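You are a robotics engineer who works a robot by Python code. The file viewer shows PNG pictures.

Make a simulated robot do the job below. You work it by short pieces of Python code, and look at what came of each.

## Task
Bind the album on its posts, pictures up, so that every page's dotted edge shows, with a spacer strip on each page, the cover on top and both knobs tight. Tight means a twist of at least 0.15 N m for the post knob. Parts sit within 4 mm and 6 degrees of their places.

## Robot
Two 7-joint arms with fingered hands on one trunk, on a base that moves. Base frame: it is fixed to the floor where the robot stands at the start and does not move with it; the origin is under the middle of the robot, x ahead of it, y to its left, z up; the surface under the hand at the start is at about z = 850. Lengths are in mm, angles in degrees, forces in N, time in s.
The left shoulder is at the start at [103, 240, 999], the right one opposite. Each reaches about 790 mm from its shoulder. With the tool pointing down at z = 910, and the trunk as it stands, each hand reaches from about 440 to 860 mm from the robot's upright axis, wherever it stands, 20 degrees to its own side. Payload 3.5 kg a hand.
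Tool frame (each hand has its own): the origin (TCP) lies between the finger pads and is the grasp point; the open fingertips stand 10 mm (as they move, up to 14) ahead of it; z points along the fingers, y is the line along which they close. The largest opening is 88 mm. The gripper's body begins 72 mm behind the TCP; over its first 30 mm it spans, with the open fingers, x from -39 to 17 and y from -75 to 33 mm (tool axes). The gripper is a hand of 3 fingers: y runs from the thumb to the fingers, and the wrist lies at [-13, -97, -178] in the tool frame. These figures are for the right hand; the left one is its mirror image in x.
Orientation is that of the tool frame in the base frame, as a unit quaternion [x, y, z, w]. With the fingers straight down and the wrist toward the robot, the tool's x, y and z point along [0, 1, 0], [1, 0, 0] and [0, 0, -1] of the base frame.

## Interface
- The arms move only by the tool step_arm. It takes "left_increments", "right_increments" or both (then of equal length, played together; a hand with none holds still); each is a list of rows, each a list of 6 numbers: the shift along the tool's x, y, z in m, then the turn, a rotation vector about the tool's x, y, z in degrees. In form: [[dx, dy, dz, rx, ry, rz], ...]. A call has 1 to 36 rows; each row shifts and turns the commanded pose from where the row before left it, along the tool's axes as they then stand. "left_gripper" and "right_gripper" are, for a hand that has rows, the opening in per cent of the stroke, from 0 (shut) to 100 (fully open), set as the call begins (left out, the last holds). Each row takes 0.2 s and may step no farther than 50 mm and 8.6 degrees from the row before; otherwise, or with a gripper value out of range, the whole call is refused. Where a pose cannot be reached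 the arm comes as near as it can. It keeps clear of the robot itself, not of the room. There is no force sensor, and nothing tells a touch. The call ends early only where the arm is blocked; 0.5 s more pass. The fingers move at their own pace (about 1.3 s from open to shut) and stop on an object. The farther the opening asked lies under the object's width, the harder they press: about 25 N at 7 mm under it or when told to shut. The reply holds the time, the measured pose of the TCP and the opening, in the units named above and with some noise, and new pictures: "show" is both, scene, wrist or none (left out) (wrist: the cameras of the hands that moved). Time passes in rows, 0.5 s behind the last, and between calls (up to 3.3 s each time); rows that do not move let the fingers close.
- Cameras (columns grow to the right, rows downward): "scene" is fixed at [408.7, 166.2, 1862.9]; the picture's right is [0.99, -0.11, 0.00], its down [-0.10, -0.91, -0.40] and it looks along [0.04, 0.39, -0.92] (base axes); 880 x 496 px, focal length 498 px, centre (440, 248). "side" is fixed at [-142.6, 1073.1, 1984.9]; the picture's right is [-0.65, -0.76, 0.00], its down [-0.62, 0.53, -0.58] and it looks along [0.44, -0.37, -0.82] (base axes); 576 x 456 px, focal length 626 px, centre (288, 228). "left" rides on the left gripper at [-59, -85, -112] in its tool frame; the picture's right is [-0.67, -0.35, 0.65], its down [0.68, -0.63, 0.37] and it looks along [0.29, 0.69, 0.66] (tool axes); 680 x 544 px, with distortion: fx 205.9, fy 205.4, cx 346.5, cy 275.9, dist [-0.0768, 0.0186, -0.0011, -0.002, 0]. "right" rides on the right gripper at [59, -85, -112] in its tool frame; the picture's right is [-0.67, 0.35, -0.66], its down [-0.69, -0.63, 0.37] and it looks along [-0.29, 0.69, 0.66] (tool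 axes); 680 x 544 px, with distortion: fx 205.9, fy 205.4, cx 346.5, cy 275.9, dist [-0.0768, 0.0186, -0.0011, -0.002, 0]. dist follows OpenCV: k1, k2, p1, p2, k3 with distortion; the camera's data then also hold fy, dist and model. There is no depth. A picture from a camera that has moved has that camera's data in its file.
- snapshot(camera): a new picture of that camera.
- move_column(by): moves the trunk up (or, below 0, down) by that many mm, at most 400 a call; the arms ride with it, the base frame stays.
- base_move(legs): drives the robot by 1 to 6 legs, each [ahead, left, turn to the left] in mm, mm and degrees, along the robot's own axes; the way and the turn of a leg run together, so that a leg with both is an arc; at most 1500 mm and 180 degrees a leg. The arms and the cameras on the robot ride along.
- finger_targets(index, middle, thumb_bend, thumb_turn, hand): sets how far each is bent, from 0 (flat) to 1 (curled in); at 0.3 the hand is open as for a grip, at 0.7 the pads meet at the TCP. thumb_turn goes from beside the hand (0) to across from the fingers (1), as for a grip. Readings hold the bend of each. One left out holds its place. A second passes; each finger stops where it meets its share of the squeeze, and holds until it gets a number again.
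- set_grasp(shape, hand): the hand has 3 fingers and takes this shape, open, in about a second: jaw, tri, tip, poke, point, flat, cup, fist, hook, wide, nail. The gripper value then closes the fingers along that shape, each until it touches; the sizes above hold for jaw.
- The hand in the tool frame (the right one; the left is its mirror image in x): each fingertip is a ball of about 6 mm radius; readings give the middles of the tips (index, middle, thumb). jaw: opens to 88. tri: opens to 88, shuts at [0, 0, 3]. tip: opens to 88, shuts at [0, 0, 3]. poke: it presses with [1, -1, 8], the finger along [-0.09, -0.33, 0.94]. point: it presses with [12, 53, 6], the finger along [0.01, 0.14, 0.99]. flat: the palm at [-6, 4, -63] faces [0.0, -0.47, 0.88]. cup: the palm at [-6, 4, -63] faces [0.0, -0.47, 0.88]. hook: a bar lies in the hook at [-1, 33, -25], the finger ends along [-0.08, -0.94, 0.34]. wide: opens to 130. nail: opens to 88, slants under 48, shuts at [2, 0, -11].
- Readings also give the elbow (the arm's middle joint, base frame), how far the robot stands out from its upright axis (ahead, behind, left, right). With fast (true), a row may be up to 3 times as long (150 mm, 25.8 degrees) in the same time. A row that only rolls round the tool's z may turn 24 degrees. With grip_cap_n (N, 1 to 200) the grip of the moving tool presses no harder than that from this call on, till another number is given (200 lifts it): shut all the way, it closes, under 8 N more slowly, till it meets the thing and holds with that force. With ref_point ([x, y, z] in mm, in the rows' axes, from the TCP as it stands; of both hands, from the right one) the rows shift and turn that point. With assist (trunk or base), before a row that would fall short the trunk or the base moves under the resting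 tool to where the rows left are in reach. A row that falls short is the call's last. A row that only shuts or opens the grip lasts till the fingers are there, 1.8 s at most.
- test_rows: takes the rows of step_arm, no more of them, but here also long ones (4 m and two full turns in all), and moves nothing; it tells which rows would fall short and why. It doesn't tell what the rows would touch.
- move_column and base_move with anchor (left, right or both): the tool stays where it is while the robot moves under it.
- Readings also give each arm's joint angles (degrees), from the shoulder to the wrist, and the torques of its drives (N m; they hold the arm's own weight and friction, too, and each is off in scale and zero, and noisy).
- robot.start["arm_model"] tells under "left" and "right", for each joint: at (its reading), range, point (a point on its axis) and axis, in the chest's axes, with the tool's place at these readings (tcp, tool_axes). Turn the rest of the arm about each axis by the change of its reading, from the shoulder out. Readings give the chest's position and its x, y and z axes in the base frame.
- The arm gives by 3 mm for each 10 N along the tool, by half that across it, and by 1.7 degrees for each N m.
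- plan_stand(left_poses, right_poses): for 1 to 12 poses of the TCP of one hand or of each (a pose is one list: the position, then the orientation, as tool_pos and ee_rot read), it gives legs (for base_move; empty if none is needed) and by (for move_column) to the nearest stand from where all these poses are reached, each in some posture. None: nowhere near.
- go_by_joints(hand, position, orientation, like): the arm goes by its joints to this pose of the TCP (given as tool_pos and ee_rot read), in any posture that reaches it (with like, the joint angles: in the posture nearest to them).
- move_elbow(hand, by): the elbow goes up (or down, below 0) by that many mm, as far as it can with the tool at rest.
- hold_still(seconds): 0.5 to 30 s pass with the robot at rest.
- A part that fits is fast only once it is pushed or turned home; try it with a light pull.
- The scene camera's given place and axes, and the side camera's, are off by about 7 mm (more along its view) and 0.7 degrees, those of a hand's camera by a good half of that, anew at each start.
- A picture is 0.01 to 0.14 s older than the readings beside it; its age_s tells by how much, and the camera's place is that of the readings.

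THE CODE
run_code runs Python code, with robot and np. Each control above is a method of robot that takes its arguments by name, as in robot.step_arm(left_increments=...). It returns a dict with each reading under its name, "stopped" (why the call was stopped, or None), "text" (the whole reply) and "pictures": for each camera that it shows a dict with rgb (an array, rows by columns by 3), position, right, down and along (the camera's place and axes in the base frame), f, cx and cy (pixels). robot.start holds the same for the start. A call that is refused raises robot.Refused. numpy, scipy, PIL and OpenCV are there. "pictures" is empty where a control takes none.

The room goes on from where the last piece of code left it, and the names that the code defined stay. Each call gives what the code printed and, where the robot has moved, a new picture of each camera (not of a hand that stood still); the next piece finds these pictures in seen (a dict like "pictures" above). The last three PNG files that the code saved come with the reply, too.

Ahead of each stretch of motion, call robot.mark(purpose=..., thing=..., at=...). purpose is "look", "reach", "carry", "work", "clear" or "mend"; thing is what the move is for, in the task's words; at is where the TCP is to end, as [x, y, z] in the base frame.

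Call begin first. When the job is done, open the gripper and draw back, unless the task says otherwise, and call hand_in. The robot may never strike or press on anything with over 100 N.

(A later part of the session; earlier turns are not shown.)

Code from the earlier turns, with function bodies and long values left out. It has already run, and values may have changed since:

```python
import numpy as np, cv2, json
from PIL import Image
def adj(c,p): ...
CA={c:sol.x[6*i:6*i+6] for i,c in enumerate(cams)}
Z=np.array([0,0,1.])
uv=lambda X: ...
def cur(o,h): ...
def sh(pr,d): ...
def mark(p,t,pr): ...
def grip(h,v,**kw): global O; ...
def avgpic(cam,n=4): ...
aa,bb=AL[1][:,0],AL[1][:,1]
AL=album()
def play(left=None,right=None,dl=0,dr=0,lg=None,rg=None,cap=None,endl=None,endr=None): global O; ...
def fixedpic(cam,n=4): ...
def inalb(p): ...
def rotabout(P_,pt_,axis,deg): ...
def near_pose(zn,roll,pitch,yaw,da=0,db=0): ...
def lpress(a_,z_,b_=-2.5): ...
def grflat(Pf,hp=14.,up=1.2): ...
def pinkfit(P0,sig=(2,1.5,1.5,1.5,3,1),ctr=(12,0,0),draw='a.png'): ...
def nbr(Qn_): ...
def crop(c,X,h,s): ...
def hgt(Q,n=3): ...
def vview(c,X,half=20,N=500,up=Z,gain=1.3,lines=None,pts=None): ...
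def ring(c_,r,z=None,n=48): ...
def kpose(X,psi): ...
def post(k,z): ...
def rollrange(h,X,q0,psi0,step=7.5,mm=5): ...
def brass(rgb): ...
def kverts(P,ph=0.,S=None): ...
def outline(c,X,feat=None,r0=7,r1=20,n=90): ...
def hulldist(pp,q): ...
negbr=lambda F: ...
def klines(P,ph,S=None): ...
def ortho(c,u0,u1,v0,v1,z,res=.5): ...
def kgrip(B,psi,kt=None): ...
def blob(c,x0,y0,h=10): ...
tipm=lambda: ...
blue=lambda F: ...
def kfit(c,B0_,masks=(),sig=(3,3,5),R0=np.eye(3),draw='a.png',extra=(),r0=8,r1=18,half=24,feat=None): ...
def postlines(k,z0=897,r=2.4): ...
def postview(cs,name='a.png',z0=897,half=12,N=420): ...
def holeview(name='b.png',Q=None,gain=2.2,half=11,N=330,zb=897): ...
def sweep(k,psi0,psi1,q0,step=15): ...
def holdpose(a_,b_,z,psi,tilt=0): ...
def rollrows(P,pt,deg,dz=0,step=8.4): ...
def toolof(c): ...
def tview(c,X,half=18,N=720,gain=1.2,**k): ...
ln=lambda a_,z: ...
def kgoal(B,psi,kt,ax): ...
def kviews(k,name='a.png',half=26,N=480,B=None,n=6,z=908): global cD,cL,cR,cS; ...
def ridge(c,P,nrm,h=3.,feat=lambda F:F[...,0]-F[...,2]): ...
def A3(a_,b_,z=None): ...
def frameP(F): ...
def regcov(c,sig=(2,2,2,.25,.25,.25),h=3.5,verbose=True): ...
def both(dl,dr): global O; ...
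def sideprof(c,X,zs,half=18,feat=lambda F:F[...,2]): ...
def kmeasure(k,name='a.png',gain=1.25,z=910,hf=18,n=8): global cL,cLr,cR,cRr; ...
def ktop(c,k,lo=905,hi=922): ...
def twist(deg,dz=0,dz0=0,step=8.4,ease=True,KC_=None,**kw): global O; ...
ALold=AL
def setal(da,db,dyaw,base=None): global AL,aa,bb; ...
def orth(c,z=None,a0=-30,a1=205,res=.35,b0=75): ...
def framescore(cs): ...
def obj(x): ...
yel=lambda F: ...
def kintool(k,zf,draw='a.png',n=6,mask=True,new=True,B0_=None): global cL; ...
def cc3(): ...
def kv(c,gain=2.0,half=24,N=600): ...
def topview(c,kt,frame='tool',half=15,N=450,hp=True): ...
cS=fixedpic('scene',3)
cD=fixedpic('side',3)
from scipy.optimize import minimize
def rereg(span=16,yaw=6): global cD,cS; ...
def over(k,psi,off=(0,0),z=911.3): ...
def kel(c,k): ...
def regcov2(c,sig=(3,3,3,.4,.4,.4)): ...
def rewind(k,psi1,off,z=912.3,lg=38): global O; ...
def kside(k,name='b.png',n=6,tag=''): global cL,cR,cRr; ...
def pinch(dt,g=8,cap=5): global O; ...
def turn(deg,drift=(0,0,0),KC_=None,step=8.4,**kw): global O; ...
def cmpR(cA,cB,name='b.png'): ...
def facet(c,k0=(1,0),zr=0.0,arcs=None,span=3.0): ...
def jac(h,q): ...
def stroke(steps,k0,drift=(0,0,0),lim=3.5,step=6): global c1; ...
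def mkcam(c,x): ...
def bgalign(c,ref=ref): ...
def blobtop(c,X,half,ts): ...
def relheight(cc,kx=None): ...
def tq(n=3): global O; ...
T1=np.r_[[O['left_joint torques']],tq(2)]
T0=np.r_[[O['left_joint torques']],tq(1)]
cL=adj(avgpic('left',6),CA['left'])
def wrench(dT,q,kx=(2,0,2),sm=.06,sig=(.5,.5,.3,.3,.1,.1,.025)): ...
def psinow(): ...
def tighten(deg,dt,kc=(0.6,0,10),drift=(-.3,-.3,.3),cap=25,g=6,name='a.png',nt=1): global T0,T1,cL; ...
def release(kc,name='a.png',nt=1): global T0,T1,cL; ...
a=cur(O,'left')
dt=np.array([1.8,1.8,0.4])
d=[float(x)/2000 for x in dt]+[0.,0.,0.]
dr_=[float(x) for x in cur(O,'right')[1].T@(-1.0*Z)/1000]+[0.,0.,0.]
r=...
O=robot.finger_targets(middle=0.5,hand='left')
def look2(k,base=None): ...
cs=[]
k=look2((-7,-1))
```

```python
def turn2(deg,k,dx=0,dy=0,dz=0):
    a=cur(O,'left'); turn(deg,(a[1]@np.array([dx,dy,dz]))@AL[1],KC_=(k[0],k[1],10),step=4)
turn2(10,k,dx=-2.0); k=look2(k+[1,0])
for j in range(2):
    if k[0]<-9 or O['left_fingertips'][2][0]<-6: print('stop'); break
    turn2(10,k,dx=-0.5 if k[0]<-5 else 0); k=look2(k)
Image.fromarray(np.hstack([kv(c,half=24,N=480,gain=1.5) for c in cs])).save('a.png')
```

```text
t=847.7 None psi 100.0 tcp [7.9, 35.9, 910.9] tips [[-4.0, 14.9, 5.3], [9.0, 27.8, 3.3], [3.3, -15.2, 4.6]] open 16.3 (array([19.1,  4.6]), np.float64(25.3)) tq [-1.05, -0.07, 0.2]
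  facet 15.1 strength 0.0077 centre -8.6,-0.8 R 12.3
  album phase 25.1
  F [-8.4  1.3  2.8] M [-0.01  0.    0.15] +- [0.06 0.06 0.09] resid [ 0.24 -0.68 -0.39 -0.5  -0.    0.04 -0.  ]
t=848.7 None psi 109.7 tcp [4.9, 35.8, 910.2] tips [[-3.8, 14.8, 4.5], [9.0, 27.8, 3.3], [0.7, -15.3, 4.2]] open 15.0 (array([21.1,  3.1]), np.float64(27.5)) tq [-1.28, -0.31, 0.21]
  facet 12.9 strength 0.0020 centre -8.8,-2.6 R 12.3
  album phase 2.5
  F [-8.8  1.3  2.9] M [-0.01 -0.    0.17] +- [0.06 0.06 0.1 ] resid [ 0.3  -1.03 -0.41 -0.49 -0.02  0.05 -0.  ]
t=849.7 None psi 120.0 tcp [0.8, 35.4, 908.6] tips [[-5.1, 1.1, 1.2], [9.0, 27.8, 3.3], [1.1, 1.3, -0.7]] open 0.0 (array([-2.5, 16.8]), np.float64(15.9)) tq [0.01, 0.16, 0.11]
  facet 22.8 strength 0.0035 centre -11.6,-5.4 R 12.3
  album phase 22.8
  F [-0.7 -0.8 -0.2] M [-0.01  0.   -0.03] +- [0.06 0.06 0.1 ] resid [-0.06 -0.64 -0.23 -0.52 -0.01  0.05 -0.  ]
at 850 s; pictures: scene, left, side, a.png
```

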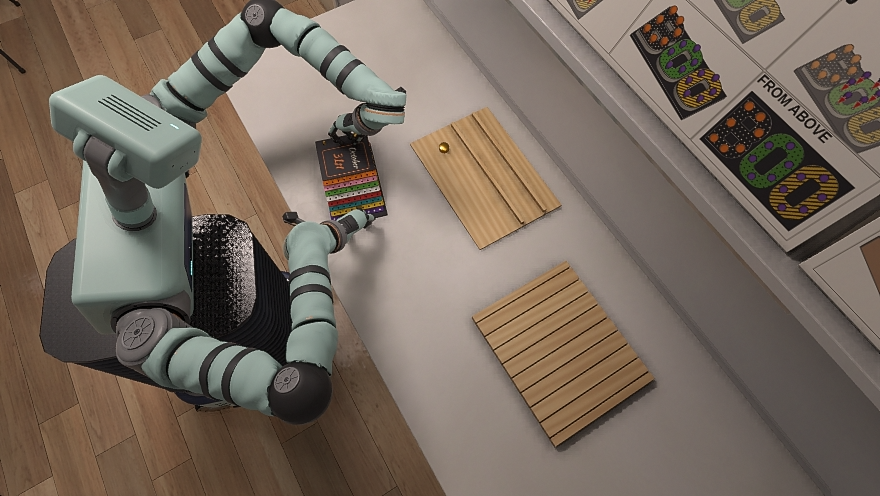

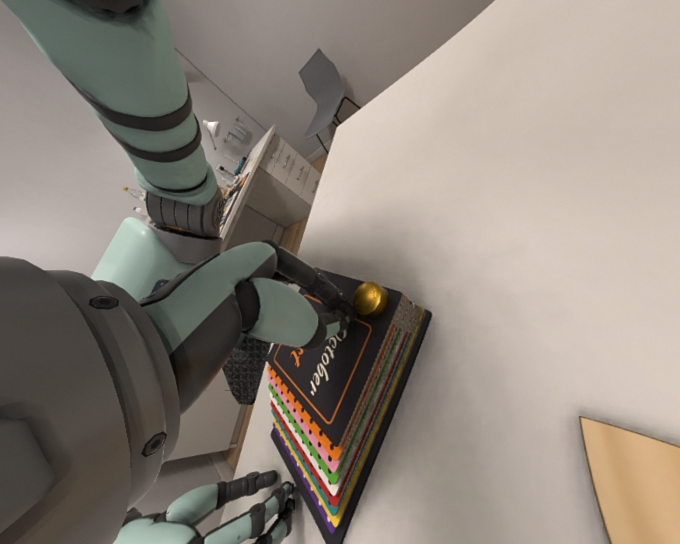

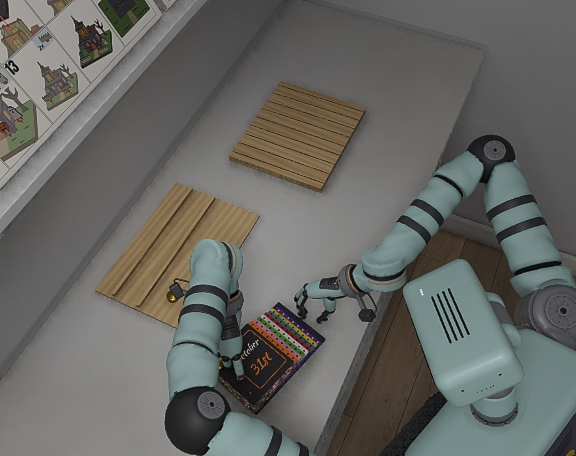

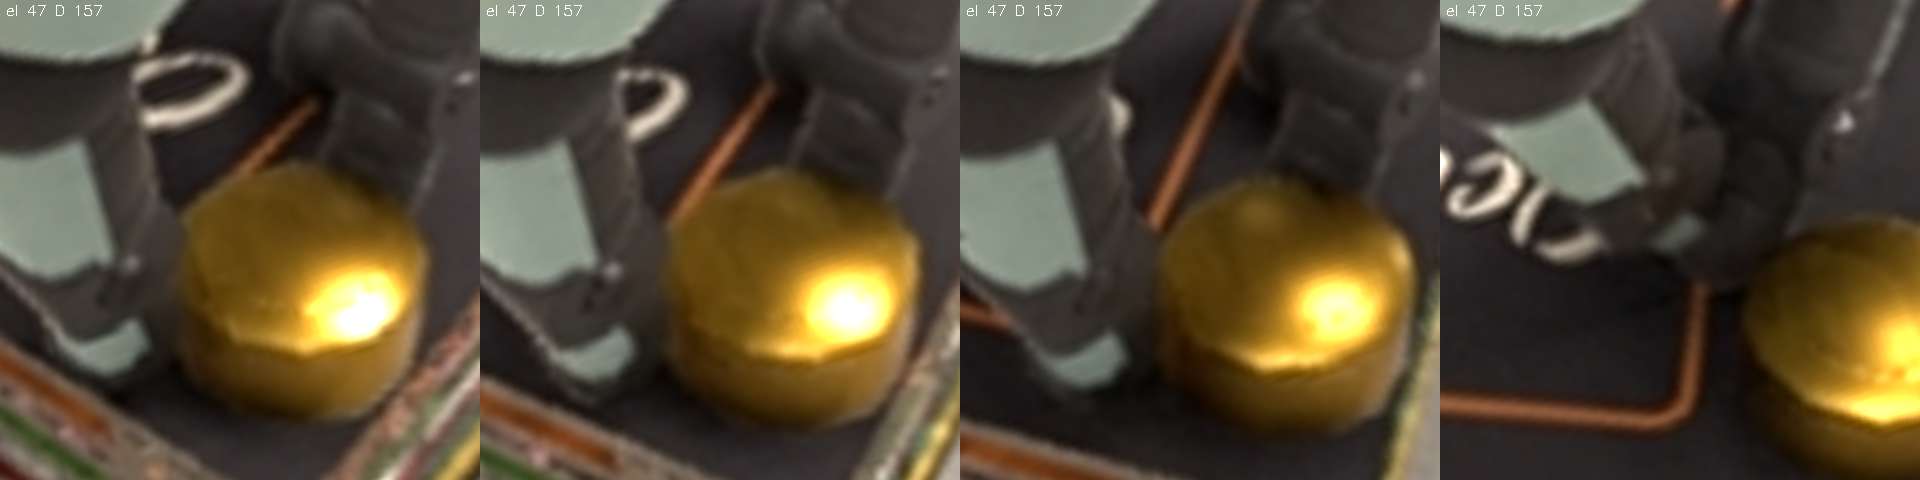

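```python
def rereg(span=16,yaw=6,a0=0,sa=6):
    global cS,cD
    cS=fixedpic('scene',3); cD=fixedpic('side',3); base=AL; best=None
    def sc(x): setal(*x,base=base); return -framescore([cS,cD])
    for da in np.arange(a0-sa,a0+sa+.1,2):
        for db in np.arange(-span,span+.1,2):
            for dy in np.arange(-yaw,yaw+.1,1.5):
                s=sc((da,db,dy))
                if best is None or s<best[0]: best=(s,(da,db,dy))
    r=minimize(sc,best[1],method='Nelder-Mead',options=dict(xatol=.05,fatol=.5,initial_simplex=np.array(best[1])+np.r_[np.zeros((1,3)),np.eye(3)*.7])); setal(*r.x,base=base)
    print('album moved',r.x.round(2),'score',round(-r.fun),'posts mid',uv(AL[0]).round(1),'from start',np.linalg.norm(AL[0]-ALold[0]).round(1),'yaw',np.degrees(np.arctan2(aa@ALold[1][:,1],aa@ALold[1][:,0])).round(1))
rereg(span=14,yaw=6,a0=-20,sa=10)
print('right',inalb(cur(O,'right')[0]),O['right_fingertips'],[inalb(cur(O,'right')[0]+cur(O,'right')[1]@np.array(t)) for t in O['right_fingertips']],O['right_joint torques'])
print('left',inalb(cur(O,'left')[0]),psinow())
cR=adj(avgpic('right',4),CA['right']); cL=adj(avgpic('left',4),CA['left'])
Image.fromarray(np.hstack([cv2.resize(np.clip(cR['rgb'][60:400,90:400]*1.5,0,255).astype(np.uint8),None,fx=3,fy=3,interpolation=cv2.INTER_CUBIC),cv2.resize(np.clip(cL['rgb'][204:544,190:500]*1.5,0,255).astype(np.uint8),None,fx=3,fy=3,interpolation=cv2.INTER_CUBIC)])).save('a.png')
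```

```text
album moved [-18.58   6.78   1.81] score 1405 posts mid [596.8 674.7   0. ] from start 13.2 yaw 1.8
right [207.8, -14.3, 862.3] [[4.7, 15.9, 3.2], [-8.8, 16.4, 3.8], [0.0, -15.5, 3.1]] [[197.1, -1.2, 862.0], [208.8, 4.2, 857.9], [212.4, -28.8, 857.8]] [9.96, -0.15, 0.5, 0.39, 0.91, -0.05, 0.07]
left [20.3, 28.0, 908.6] 121.81985861310868
at 850 s; pictures: a.png
```

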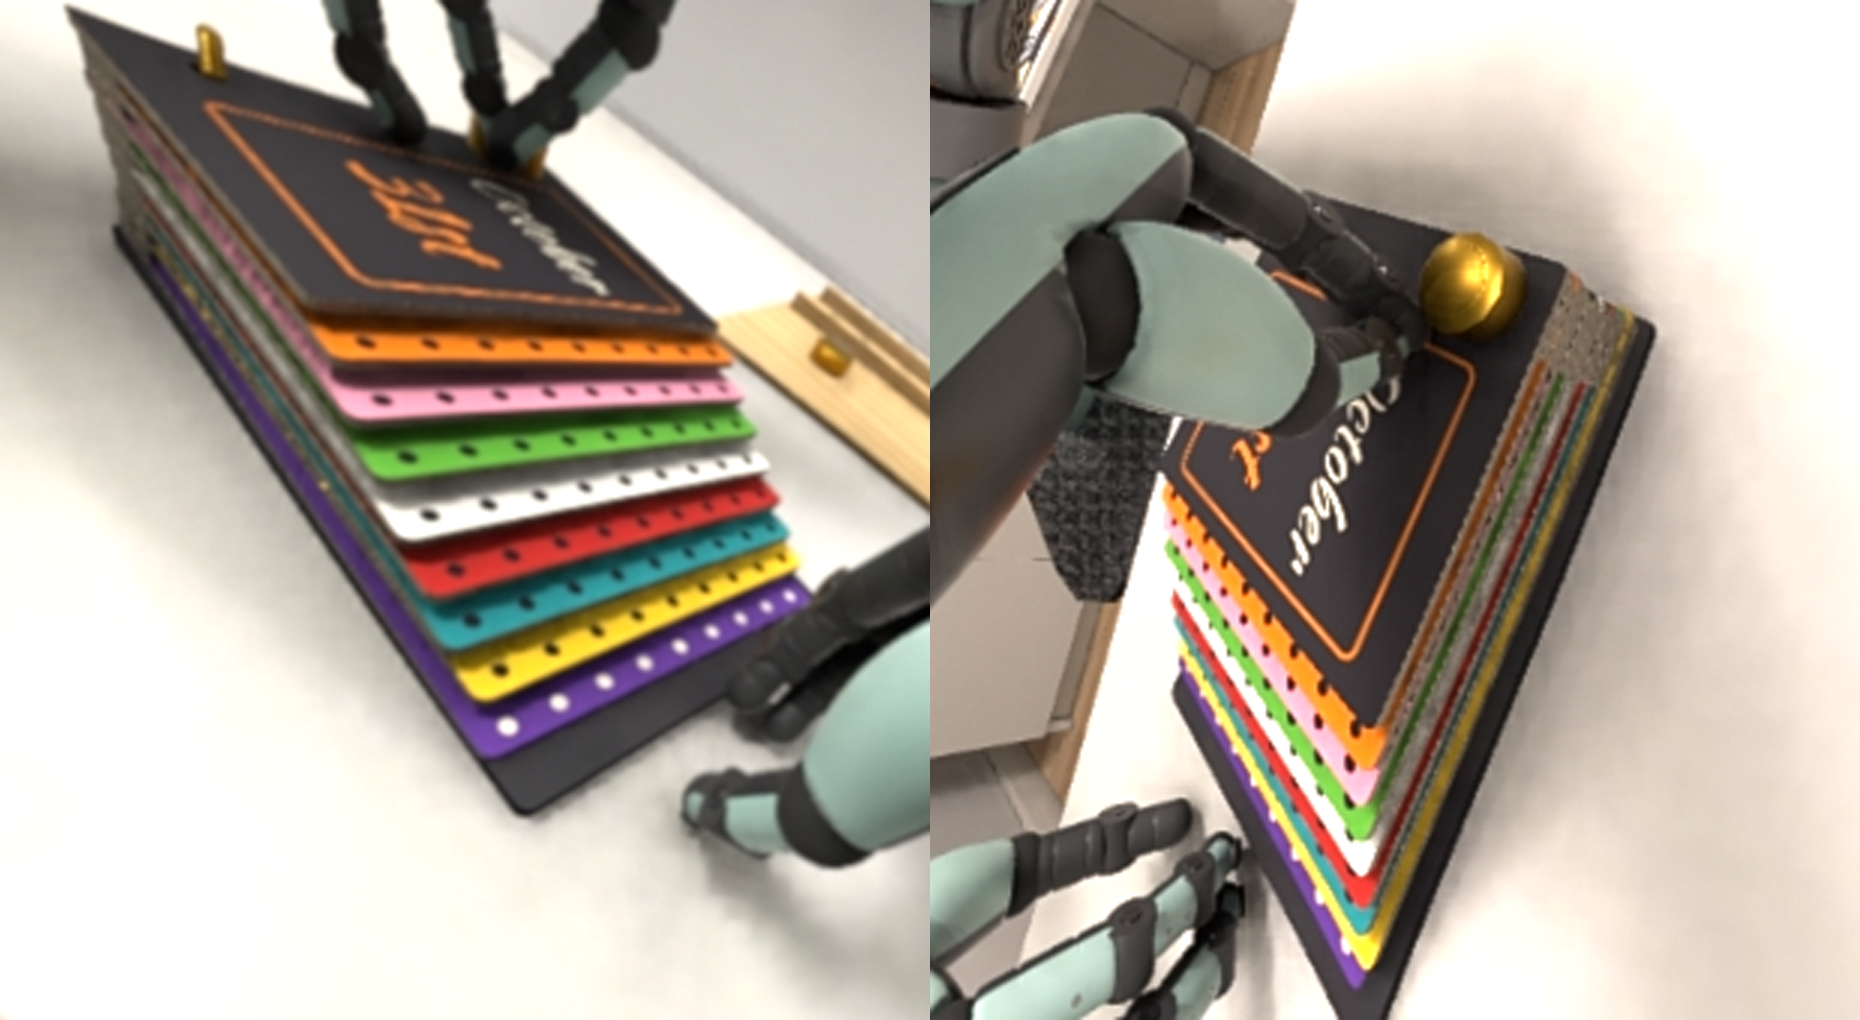

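```python
KC=np.array([-3.5,-0.8,10.0])
H0=holdpose(181.5,0,864,-110); HOLD=rotabout(H0,H0[0],bb,16)
a=cur(O,'left'); r=cur(O,'right'); G=over(1,72,(1.8,0.0),911.0)
mark('mend','knob',G)
play(left=[(sh(a,4*Z+1.5*aa),1.5,7.5)],right=[(sh(r,12*Z),4,7.5)],lg=42)
print(O['left_fingertips'])
if O['left_opening']>30:
    play(left=[(over(1,112,(1.8,-0.5),913),7,7.5),(G,7,7.5)],right=[(sh(HOLD,10*Z),8,4),(sh(HOLD,-6*Z),4,3)])
    print(inalb(cur(O,'right')[0]),O['right_fingertips'],O['right_joint torques'])
    t,B,B2=kintool(1,899.4,draw=None); r0=facet(cL,(B2-t[0])@t[1][:,:2],arcs=[(110,250),(-30,60)],zr=0.5); print('album phase',round((r0[0]+psinow())%30,1),inalb(cur(O,'left')[0]),O['left_joint torques'])
    Image.fromarray(kv(cL,half=20,N=600,gain=1.6)).save('a.png')
```

```text
t=851.9 left rows 5/5 err [-1.7  0.2  0. ] [-0.1 -0.1  0.1] open 36.1 q [131, 54, -105, 86, -106, 146, -34]
t=851.9 right rows 5/5 err [ 0.4  0.9 -7.2] [0.1 0.1 0. ] open 19.1 q [122, 61, -93, 131, -140, 59, -100]
[[-4.7, 24.0, 2.3], [8.8, 24.0, 2.5], [0.4, -25.6, 2.1]]
t=855.0 left rows 10/10 err [ 1.3 -0.1  1.5] [ 0.2 -0.1  0.2] open 36.1 q [115, 63, -86, 79, -92, 135, 16]
t=855.0 right rows 9/10 err [1.4 1.8 8.9] [-0.9  0.1 -0.4] open 18.9 q [122, 55, -93, 126, -142, 60, -98]
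[179.3, 0.8, 866.9] [[5.1, 14.7, 2.8], [-8.8, 16.3, 3.9], [0.0, -15.5, 3.1]] [4.8, -1.51, -2.77, 1.72, 2.46, 1.09, -0.17]
  knob [632.87 658.58 896.78] facet 10.1 n 90 inliers 63
  free depth: tool [-2.22  2.84 15.48] alb [5.3, 39.1, 896.8] | at foot z 899.4 : tool [-3.5   1.02 12.87] alb [3.5, 40.5, 899.4] | tcp [6.5, 42.5, 912.3]
  facet 23.0 strength 0.0114 centre -4.3,0.0 R 12.6
album phase 5.2 [5.1, 41.6, 912.5] [12.9, 4.15, 5.54, -0.64, 0.18, 0.23, 0.03]
at 855 s; pictures: scene, right, left, side, a.png
```

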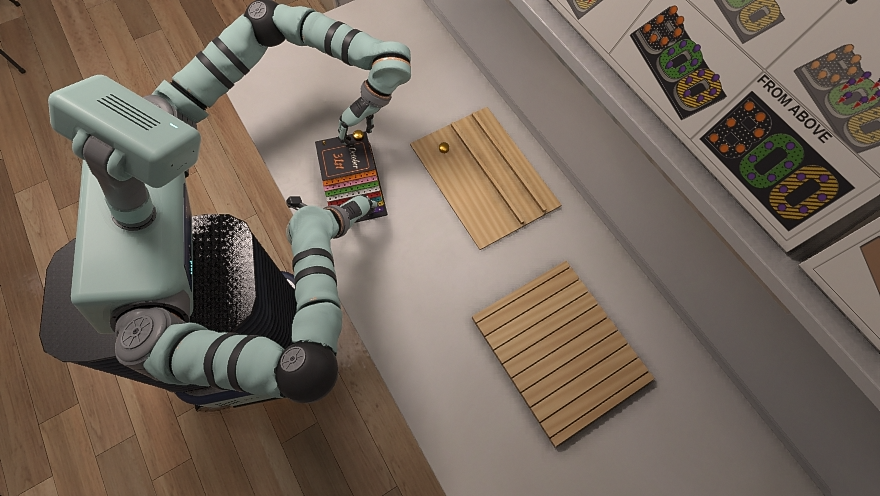

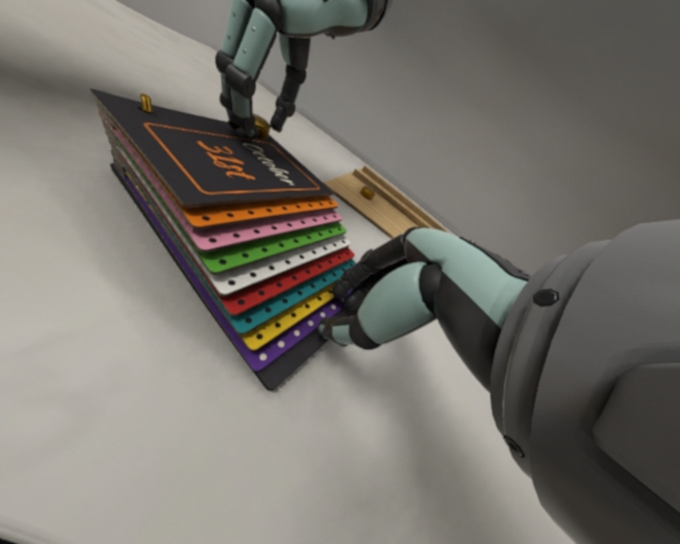

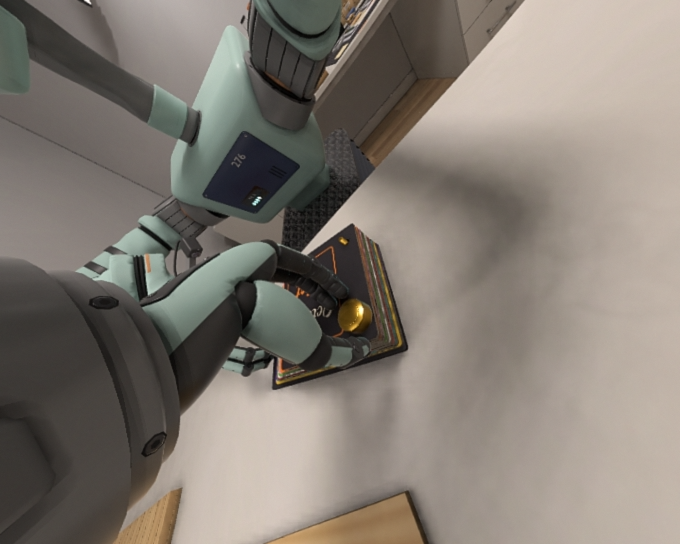

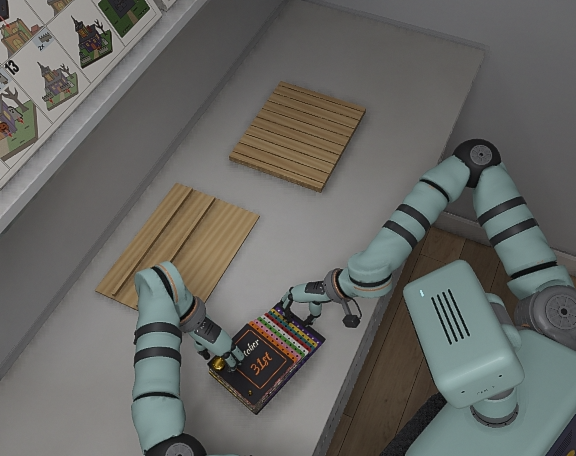

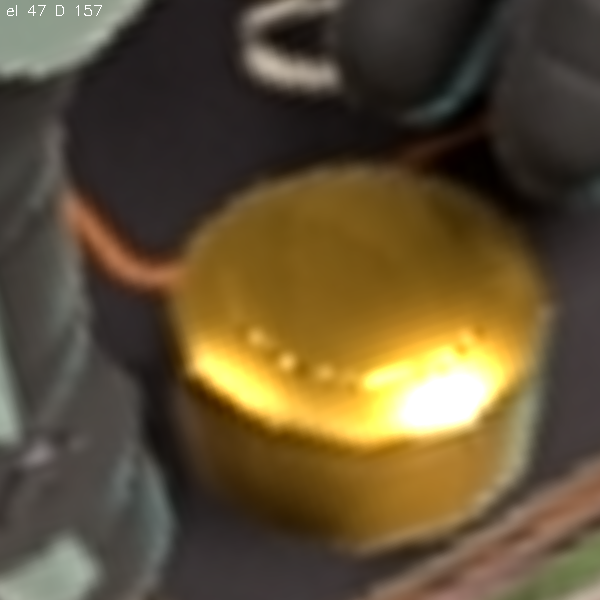

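```python
a=cur(O,'left'); r=cur(O,'right'); dt=np.array([-0.3,1.2,1.6]); mark('reach','album',sh(r,4*aa-3*Z))
dl=[a[1]@dt/3]*3; dr=[5.5*Z,5.5*Z+1*aa,3*aa,-4*Z,-4*Z,-2.5*Z]
both(dl,dr); print(inalb(cur(O,'right')[0]),O['right_fingertips'],O['right_joint torques'],inalb(cur(O,'left')[0]))
T0=np.r_[[O['left_joint torques']],tq(1)]; print(T0)
cR=adj(avgpic('right',3),CA['right']); cL=adj(avgpic('left',4),CA['left']); r0=facet(cL,(-3.5,0),arcs=[(110,250),(-30,60)],zr=0); print('album phase',round((r0[0]+psinow())%30,1))
Image.fromarray(cv2.resize(np.clip(cR['rgb'][200:400,200:420]*1.7,0,255).astype(np.uint8),None,fx=4,fy=4,interpolation=cv2.INTER_CUBIC)).save('a.png')
```

```text
856.6 None {'left': [-0.8, -1.2, -2.0], 'right': [4.6, -0.5, -1.1]}
[183.9, 0.4, 865.8] [[6.1, 16.0, 3.4], [-8.8, 16.3, 3.9], [0.0, -15.5, 3.1]] [6.46, -1.15, -1.28, 1.79, 1.88, 0.63, -0.12] [4.3, 40.4, 910.5]
[[13.28  3.01  5.88 -1.    0.23  0.3   0.05]
 [13.34  3.34  5.78 -0.95  0.23  0.3   0.07]]
  facet 22.4 strength 0.0196 centre -3.1,-0.8 R 12.6
album phase 4.6
at 857 s; pictures: scene, right, side, a.png
```

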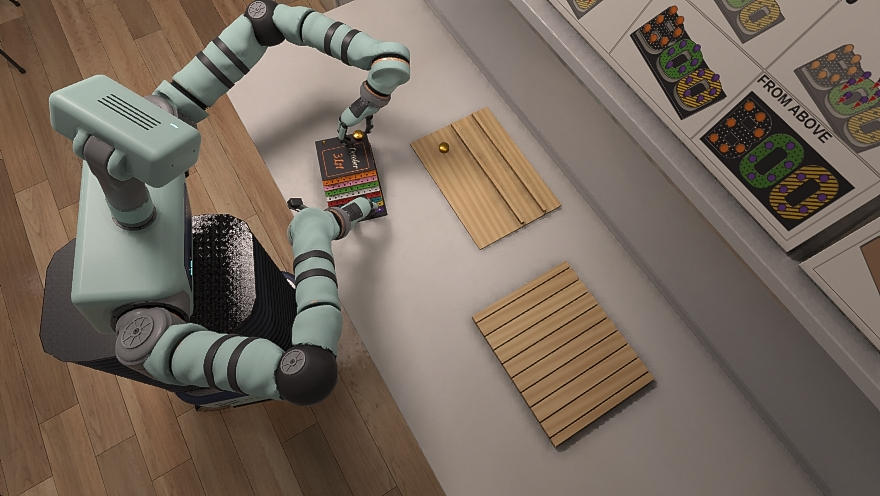

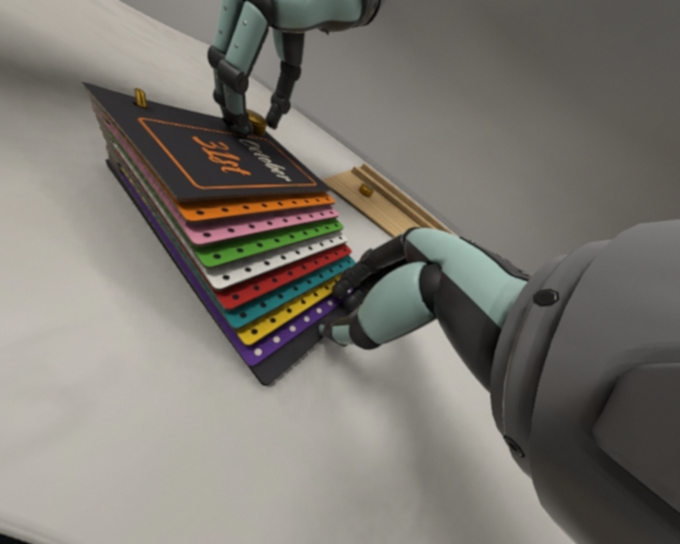

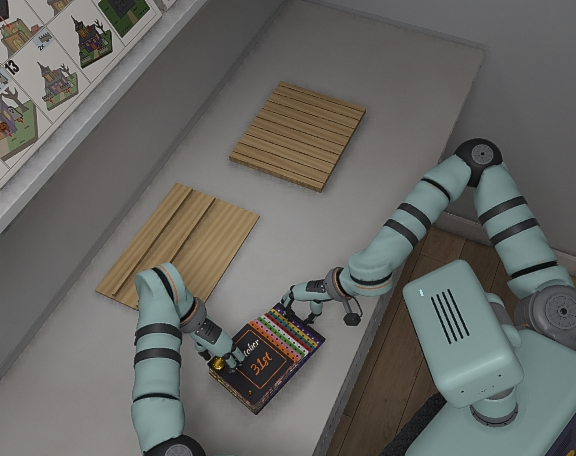

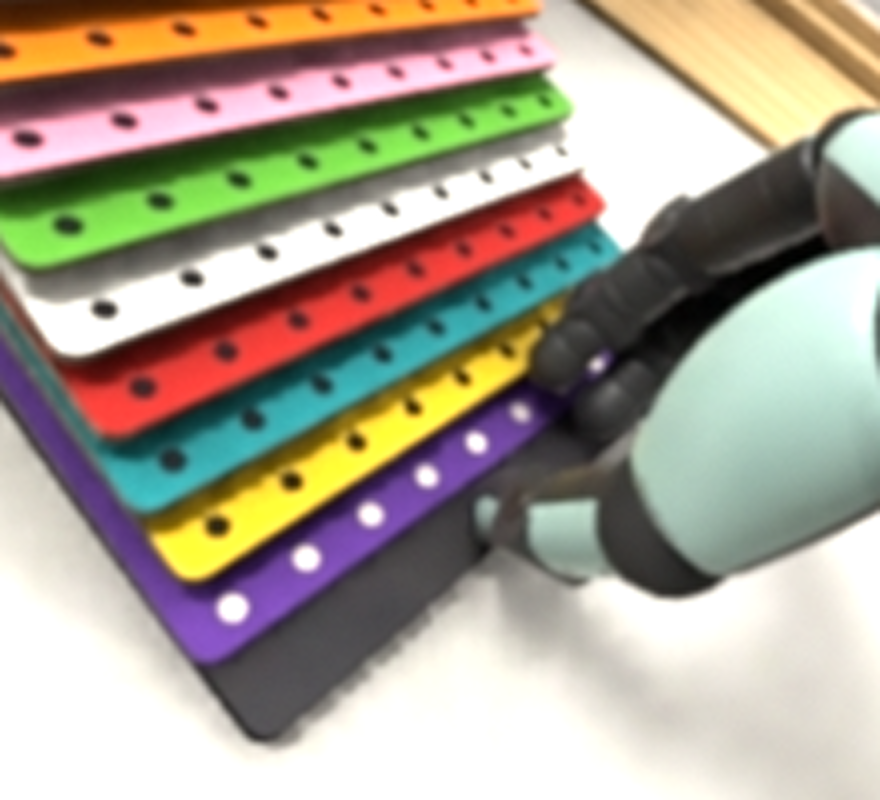

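```python
mark('reach','knob',cur(O,'left'))
O=robot.finger_targets(index=0.70,middle=0.52,thumb_bend=0.70,hand='left'); print(O['t'],O['left_fingertips'],O['left_opening'],O['left_bend'],O['left_joint torques'])
cs=[]; k=look2((-3.1,-0.8))
turn2(8,k); k=look2(k)
Image.fromarray(np.hstack([kv(c,half=24,N=480,gain=1.5) for c in cs])).save('a.png')
```

```text
858.2 [[-6.5, 15.9, 6.3], [9.3, 26.0, 3.7], [-0.5, -19.2, 4.6]] 19.7 [0.58, 0.52, 0.67, 1.0] [12.25, 2.5, 5.33, -0.39, 0.31, 0.3, 0.05]
  facet 22.2 strength 0.0073 centre -3.3,-1.0 R 12.6
  album phase 4.3
  F [0.4 1.6 2.6] M [ 0.   -0.   -0.01] +- [0.06 0.06 0.07] resid [-0.05 -0.01  0.07  0.05 -0.01  0.    0.  ]
t=859.1 None psi 79.9 tcp [5.7, 40.1, 911.2] tips [[-4.9, 15.4, 6.5], [9.3, 26.0, 3.7], [-1.7, -19.5, 4.9]] open 19.5 (array([17.7, -0.1]), np.float64(27.5)) tq [-0.05, 0.26, 0.07]
  facet 15.7 strength 0.0163 centre -3.5,-1.2 R 12.6
  album phase 5.6
  F [-2.2 -0.6 -0.4] M [ 0.   -0.    0.07] +- [0.06 0.06 0.08] resid [ 0.51  0.41 -0.13  0.37  0.01 -0.04  0.  ]
at 859 s; pictures: scene, left, side, a.png
```

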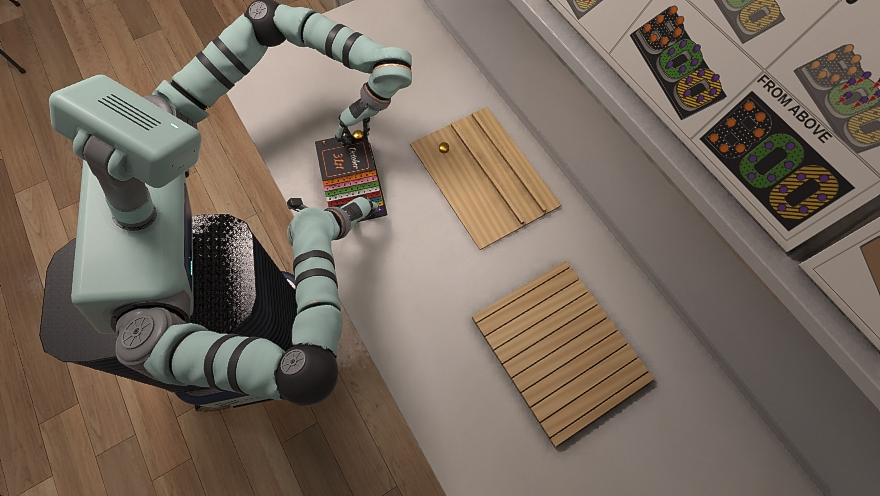

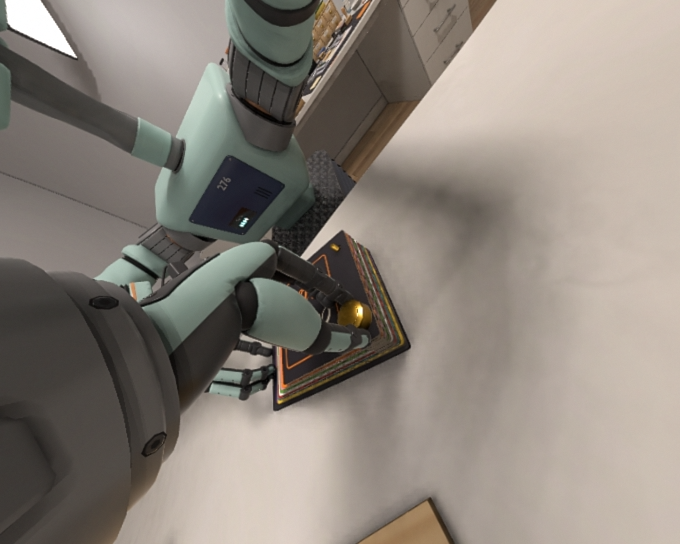

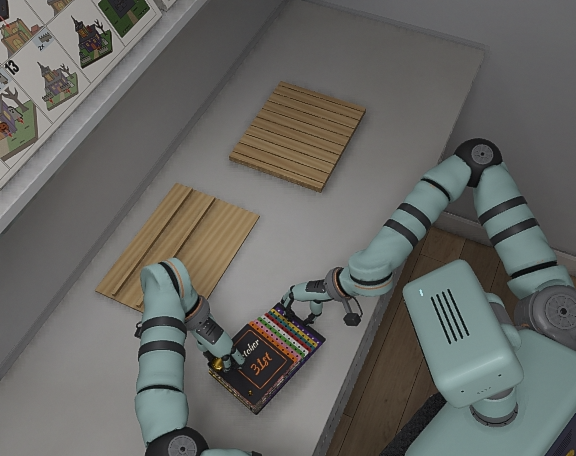

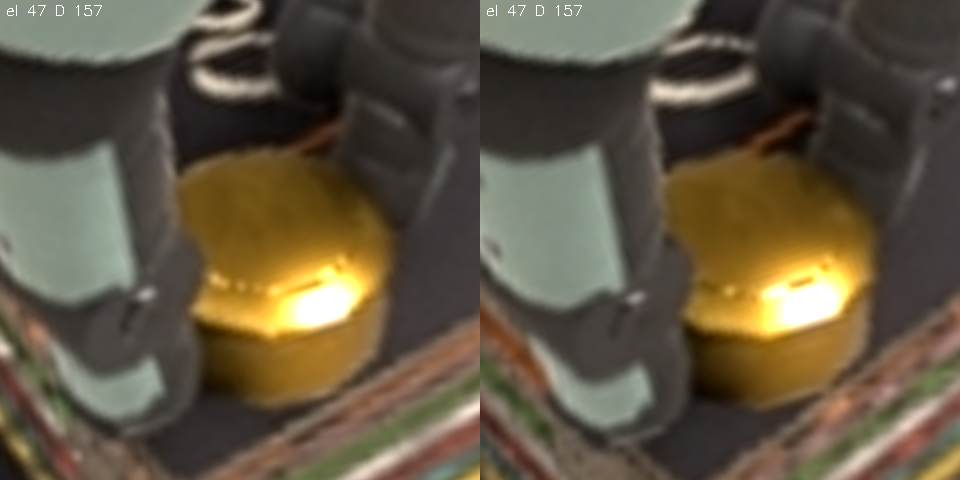

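```python
for j in range(3):
    tp=np.array(O['left_fingertips']); mid=(tp[0,0]+tp[2,0])/2; off=k[0]-mid; print('offset from the pinch line',round(off,1))
    if abs(off)>2.8 or tp[2,0]<-7.5: print('stop'); break
    turn2(6,k,dx=0.5*off); k=look2(k)
Image.fromarray(np.hstack([kv(c,half=24,N=480,gain=1.5) for c in cs[-4:]])).save('a.png')
```

```text
offset from the pinch line -0.2
t=859.9 None psi 85.9 tcp [5.7, 40.0, 911.0] tips [[-4.9, 15.4, 6.5], [9.3, 26.0, 3.7], [-1.7, -19.5, 4.9]] open 19.3 (array([17.7, -0.1]), np.float64(27.5)) tq [-0.29, -0.07, 0.03]
  facet 12.8 strength 0.0119 centre -3.7,-0.8 R 12.6
  album phase 8.7
  F [-1.7 -1.4  1.8] M [-0.   -0.    0.06] +- [0.06 0.06 0.08] resid [ 0.52 -0.56 -0.33 -0.16 -0.01  0.02 -0.  ]
offset from the pinch line -0.4
t=860.7 None psi 91.9 tcp [6.7, 38.7, 911.9] tips [[-4.9, 15.4, 6.5], [9.3, 26.0, 3.7], [-3.1, -19.4, 5.0]] open 19.4 (array([18.3, -0.8]), np.float64(28.3)) tq [-0.11, 0.31, 0.04]
  facet 3.3 strength 0.0084 centre -3.9,-0.8 R 12.6
  album phase 5.2
  F [-2.9  1.2  1.4] M [-0.   -0.    0.14] +- [0.06 0.06 0.09] resid [ 0.66 -0.78 -0.52 -0.34 -0.    0.03 -0.  ]
offset from the pinch line 0.1
t=861.8 None psi 97.9 tcp [6.3, 38.7, 911.9] tips [[-4.9, 15.4, 6.5], [9.3, 26.0, 3.7], [-3.1, -19.4, 5.0]] open 19.9 (array([18.3, -0.8]), np.float64(28.3)) tq [-0.52, -0.07, 0.07]
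  facet 28.1 strength 0.0113 centre -3.9,-0.6 R 12.3
  album phase 6.0
  F [-4.2 -1.5 -1.1] M [-0.    0.    0.14] +- [0.06 0.06 0.09] resid [ 0.63 -0.15 -0.45 -0.11  0.03 -0.01 -0.  ]
at 862 s; pictures: scene, left, side, a.png
```

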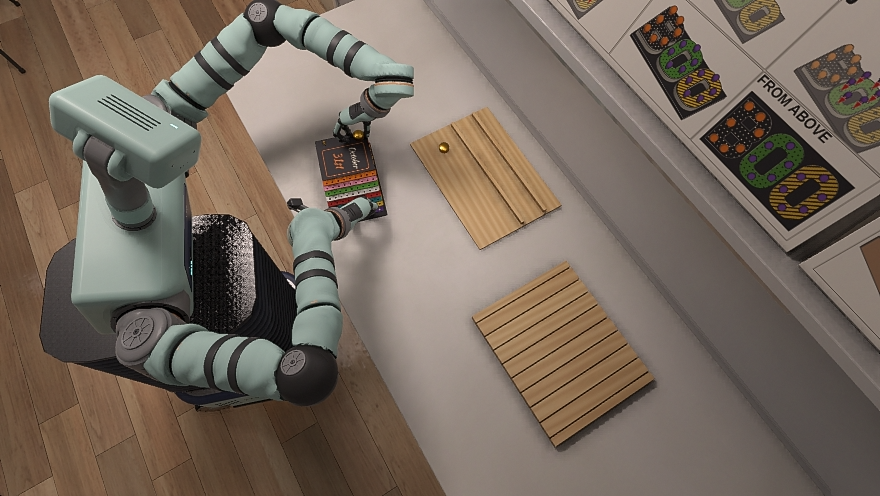

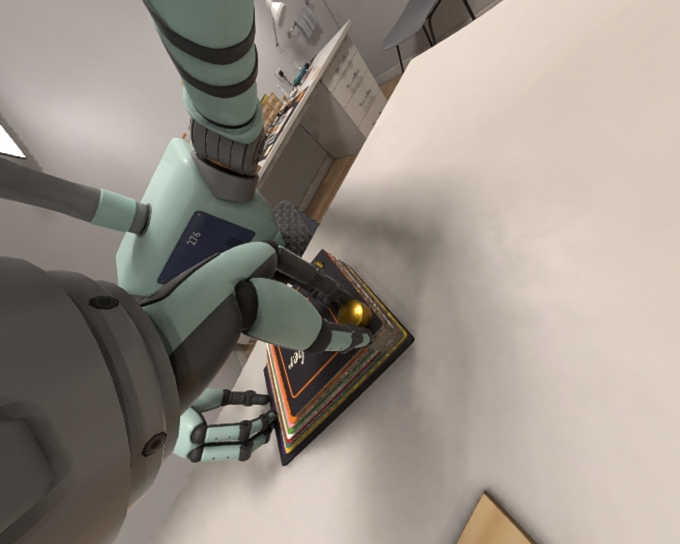

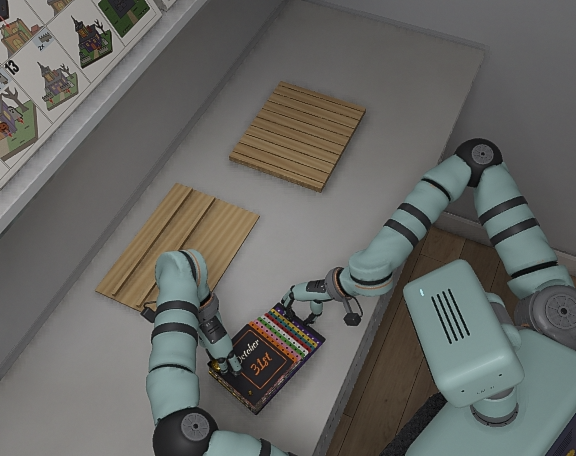

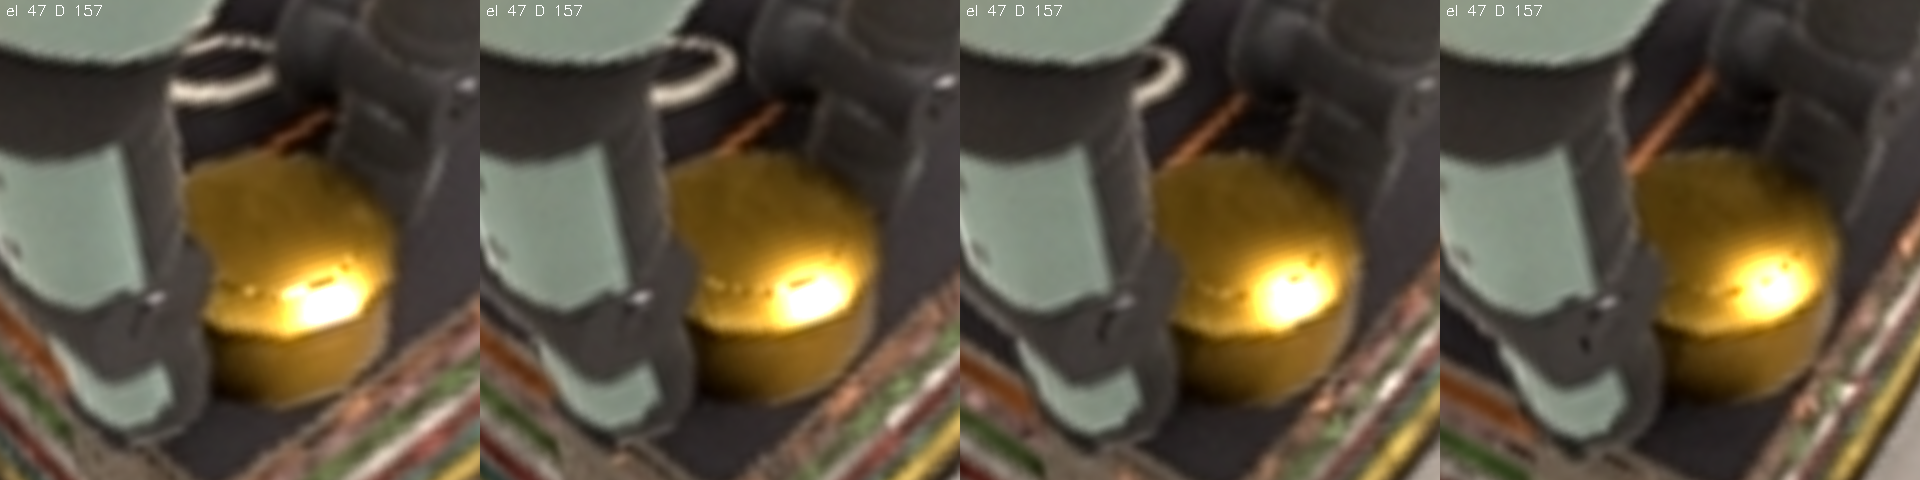

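```python
for j in range(3):
    tp=np.array(O['left_fingertips']); mid=(tp[0,0]+tp[2,0])/2; off=k[0]-mid; print('offset from the pinch line',round(off,1))
    if abs(off)>2.8 or tp[2,0]<-7.5: print('stop'); break
    turn2(6,k,dx=0.5*off); k=look2(k); print(O['left_joint torques'])
Image.fromarray(np.hstack([kv(c,half=24,N=480,gain=1.7) for c in cs[-4:]])).save('a.png')
```

```text
offset from the pinch line 0.1
t=862.8 None psi 103.9 tcp [5.0, 37.7, 912.4] tips [[-5.9, 15.1, 6.7], [9.3, 26.0, 3.7], [-1.0, -18.9, 5.7]] open 18.9 (array([15.8,  0.9]), np.float64(26.0)) tq [0.25, 0.1, 0.01]
  facet 12.3 strength 0.0122 centre -3.7,-0.6 R 12.6
  album phase 26.2
  F [ 1.3 -2.5 -1.1] M [-0.    0.   -0.02] +- [0.06 0.06 0.09] resid [ 0.43 -0.57 -0.42 -0.31  0.01  0.02 -0.  ]
[14.56, 2.26, 6.12, -1.72, 0.25, 0.1, 0.01]
offset from the pinch line -0.2
t=863.6 None psi 109.8 tcp [4.8, 37.6, 912.4] tips [[-6.4, 13.4, 5.4], [9.3, 26.0, 3.7], [-2.4, -19.8, 5.5]] open 19.4 (array([17.7, -0.5]), np.float64(27.8)) tq [-0.09, -0.18, -0.03]
  facet 8.3 strength 0.0084 centre -4.3,-1.6 R 12.3
  album phase 28.0
  F [-0.3 -2.3  1.5] M [-0.01 -0.    0.07] +- [0.06 0.06 0.09] resid [ 0.62 -1.   -0.6  -0.45 -0.    0.03 -0.  ]
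[13.62, 1.97, 5.14, -1.72, -0.09, -0.18, -0.03]
offset from the pinch line 0.1
t=864.6 None psi 115.8 tcp [4.6, 36.6, 910.6] tips [[-6.0, 13.7, 4.9], [9.3, 26.0, 3.7], [-4.0, -19.7, 5.4]] open 19.7 (array([18.9, -1.6]), np.float64(29.2)) tq [-0.14, -0.21, -0.08]
  facet 14.2 strength 0.0013 centre -5.5,-1.0 R 12.6
  album phase 10.0
  F [-0.9 -2.1  1.7] M [-0.01  0.01  0.14] +- [0.06 0.06 0.09] resid [ 0.28 -1.17 -0.69 -0.94  0.01  0.06 -0.  ]
[13.16, 1.83, 4.96, -2.14, -0.14, -0.21, -0.08]
at 865 s; pictures: scene, left, side, a.png
```

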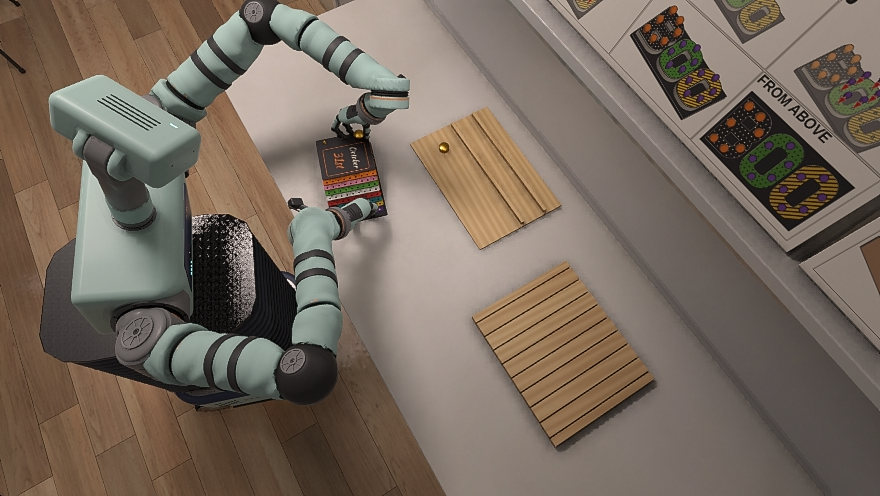

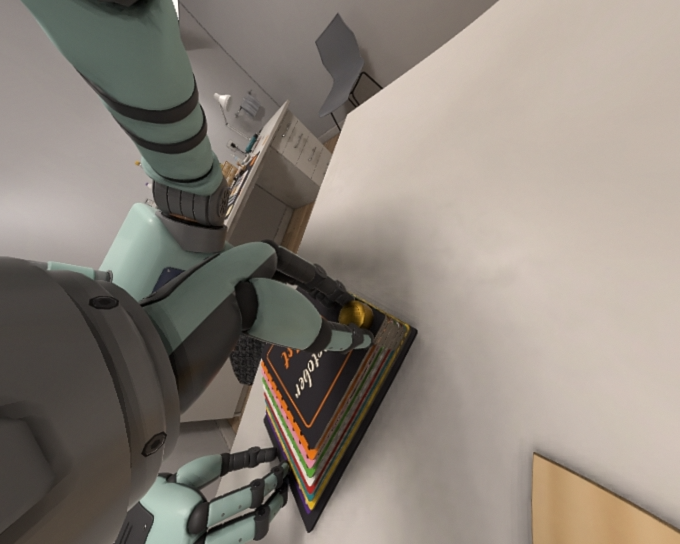

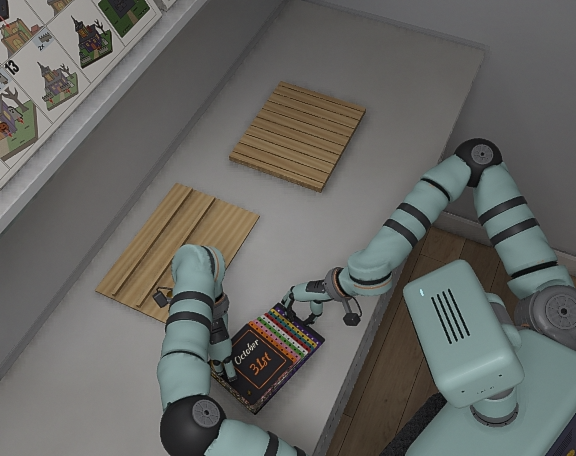

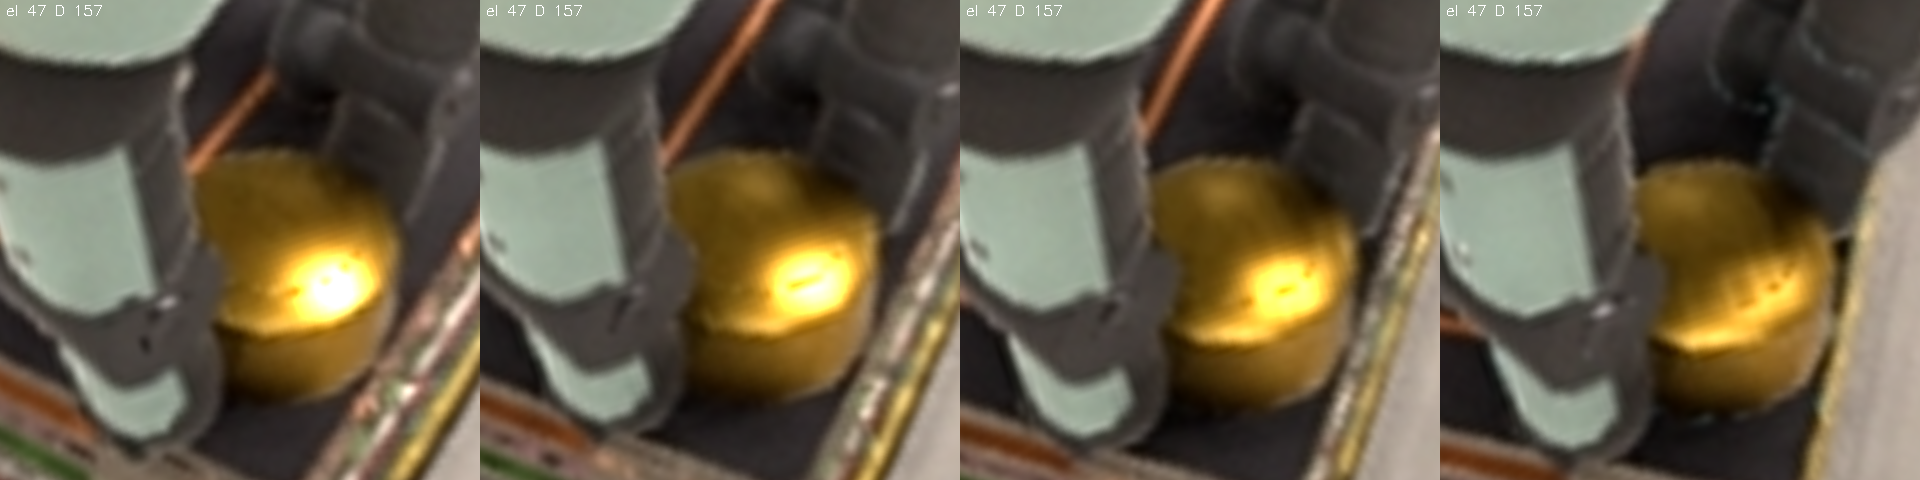

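```python
k=release((-4.5,-1.0),nt=2)
kside(1,'b.png',tag='A after 12'); relheight(bgalign(cR)) if False else None
```

```text
t=867.1 None [631.42 658.66 910.9 ] open 32.9 [[-5.3, 22.3, 2.9], [8.8, 22.2, 2.7], [0.1, -23.3, 1.7]] [0.55, 0.55, 0.54, 1.0]
[[13.16  1.83  4.96 -2.14 -0.14 -0.21 -0.08]
 [12.96  2.71  5.27 -1.64 -0.08 -0.24 -0.02]
 [13.06  2.48  5.17 -1.8  -0.11 -0.25 -0.08]] [[13.83  3.29  5.12 -1.75  0.06  0.23  0.08]
 [13.4   2.96  5.2  -1.9   0.05  0.21  0.1 ]
 [13.38  2.4   5.19 -1.73  0.06  0.2   0.1 ]]
  F [ 0.2 -1.8  1.9] M [-0.    0.    0.13] +- [0.06 0.06 0.07] resid [-0.03 -0.04 -0.01 -0.05 -0.    0.01 -0.  ]
  facet 6.4 strength 0.0057 centre -4.5,-1.4 R 12.6
album phase 2.3 tcp [5.5, 37.7, 910.9]
  coarse [ 3.7 -2.6  0.8]
  cam shift [ 3.56  0.13 -1.93] rot [ 0.96 -0.35  0.35] n [10, 17, 13, 0] rms px 0.06
[('A 7th stroke 115', np.float64(914.19), np.float64(14.9)), ('A after 7th', np.float64(914.55), np.float64(14.8)), ('A after 8th', np.float64(914.1), np.float64(14.3)), ('A after 12', np.float64(914.7), np.float64(15.2))]
at 868 s; pictures: scene, left, side, a.png, b.png
```

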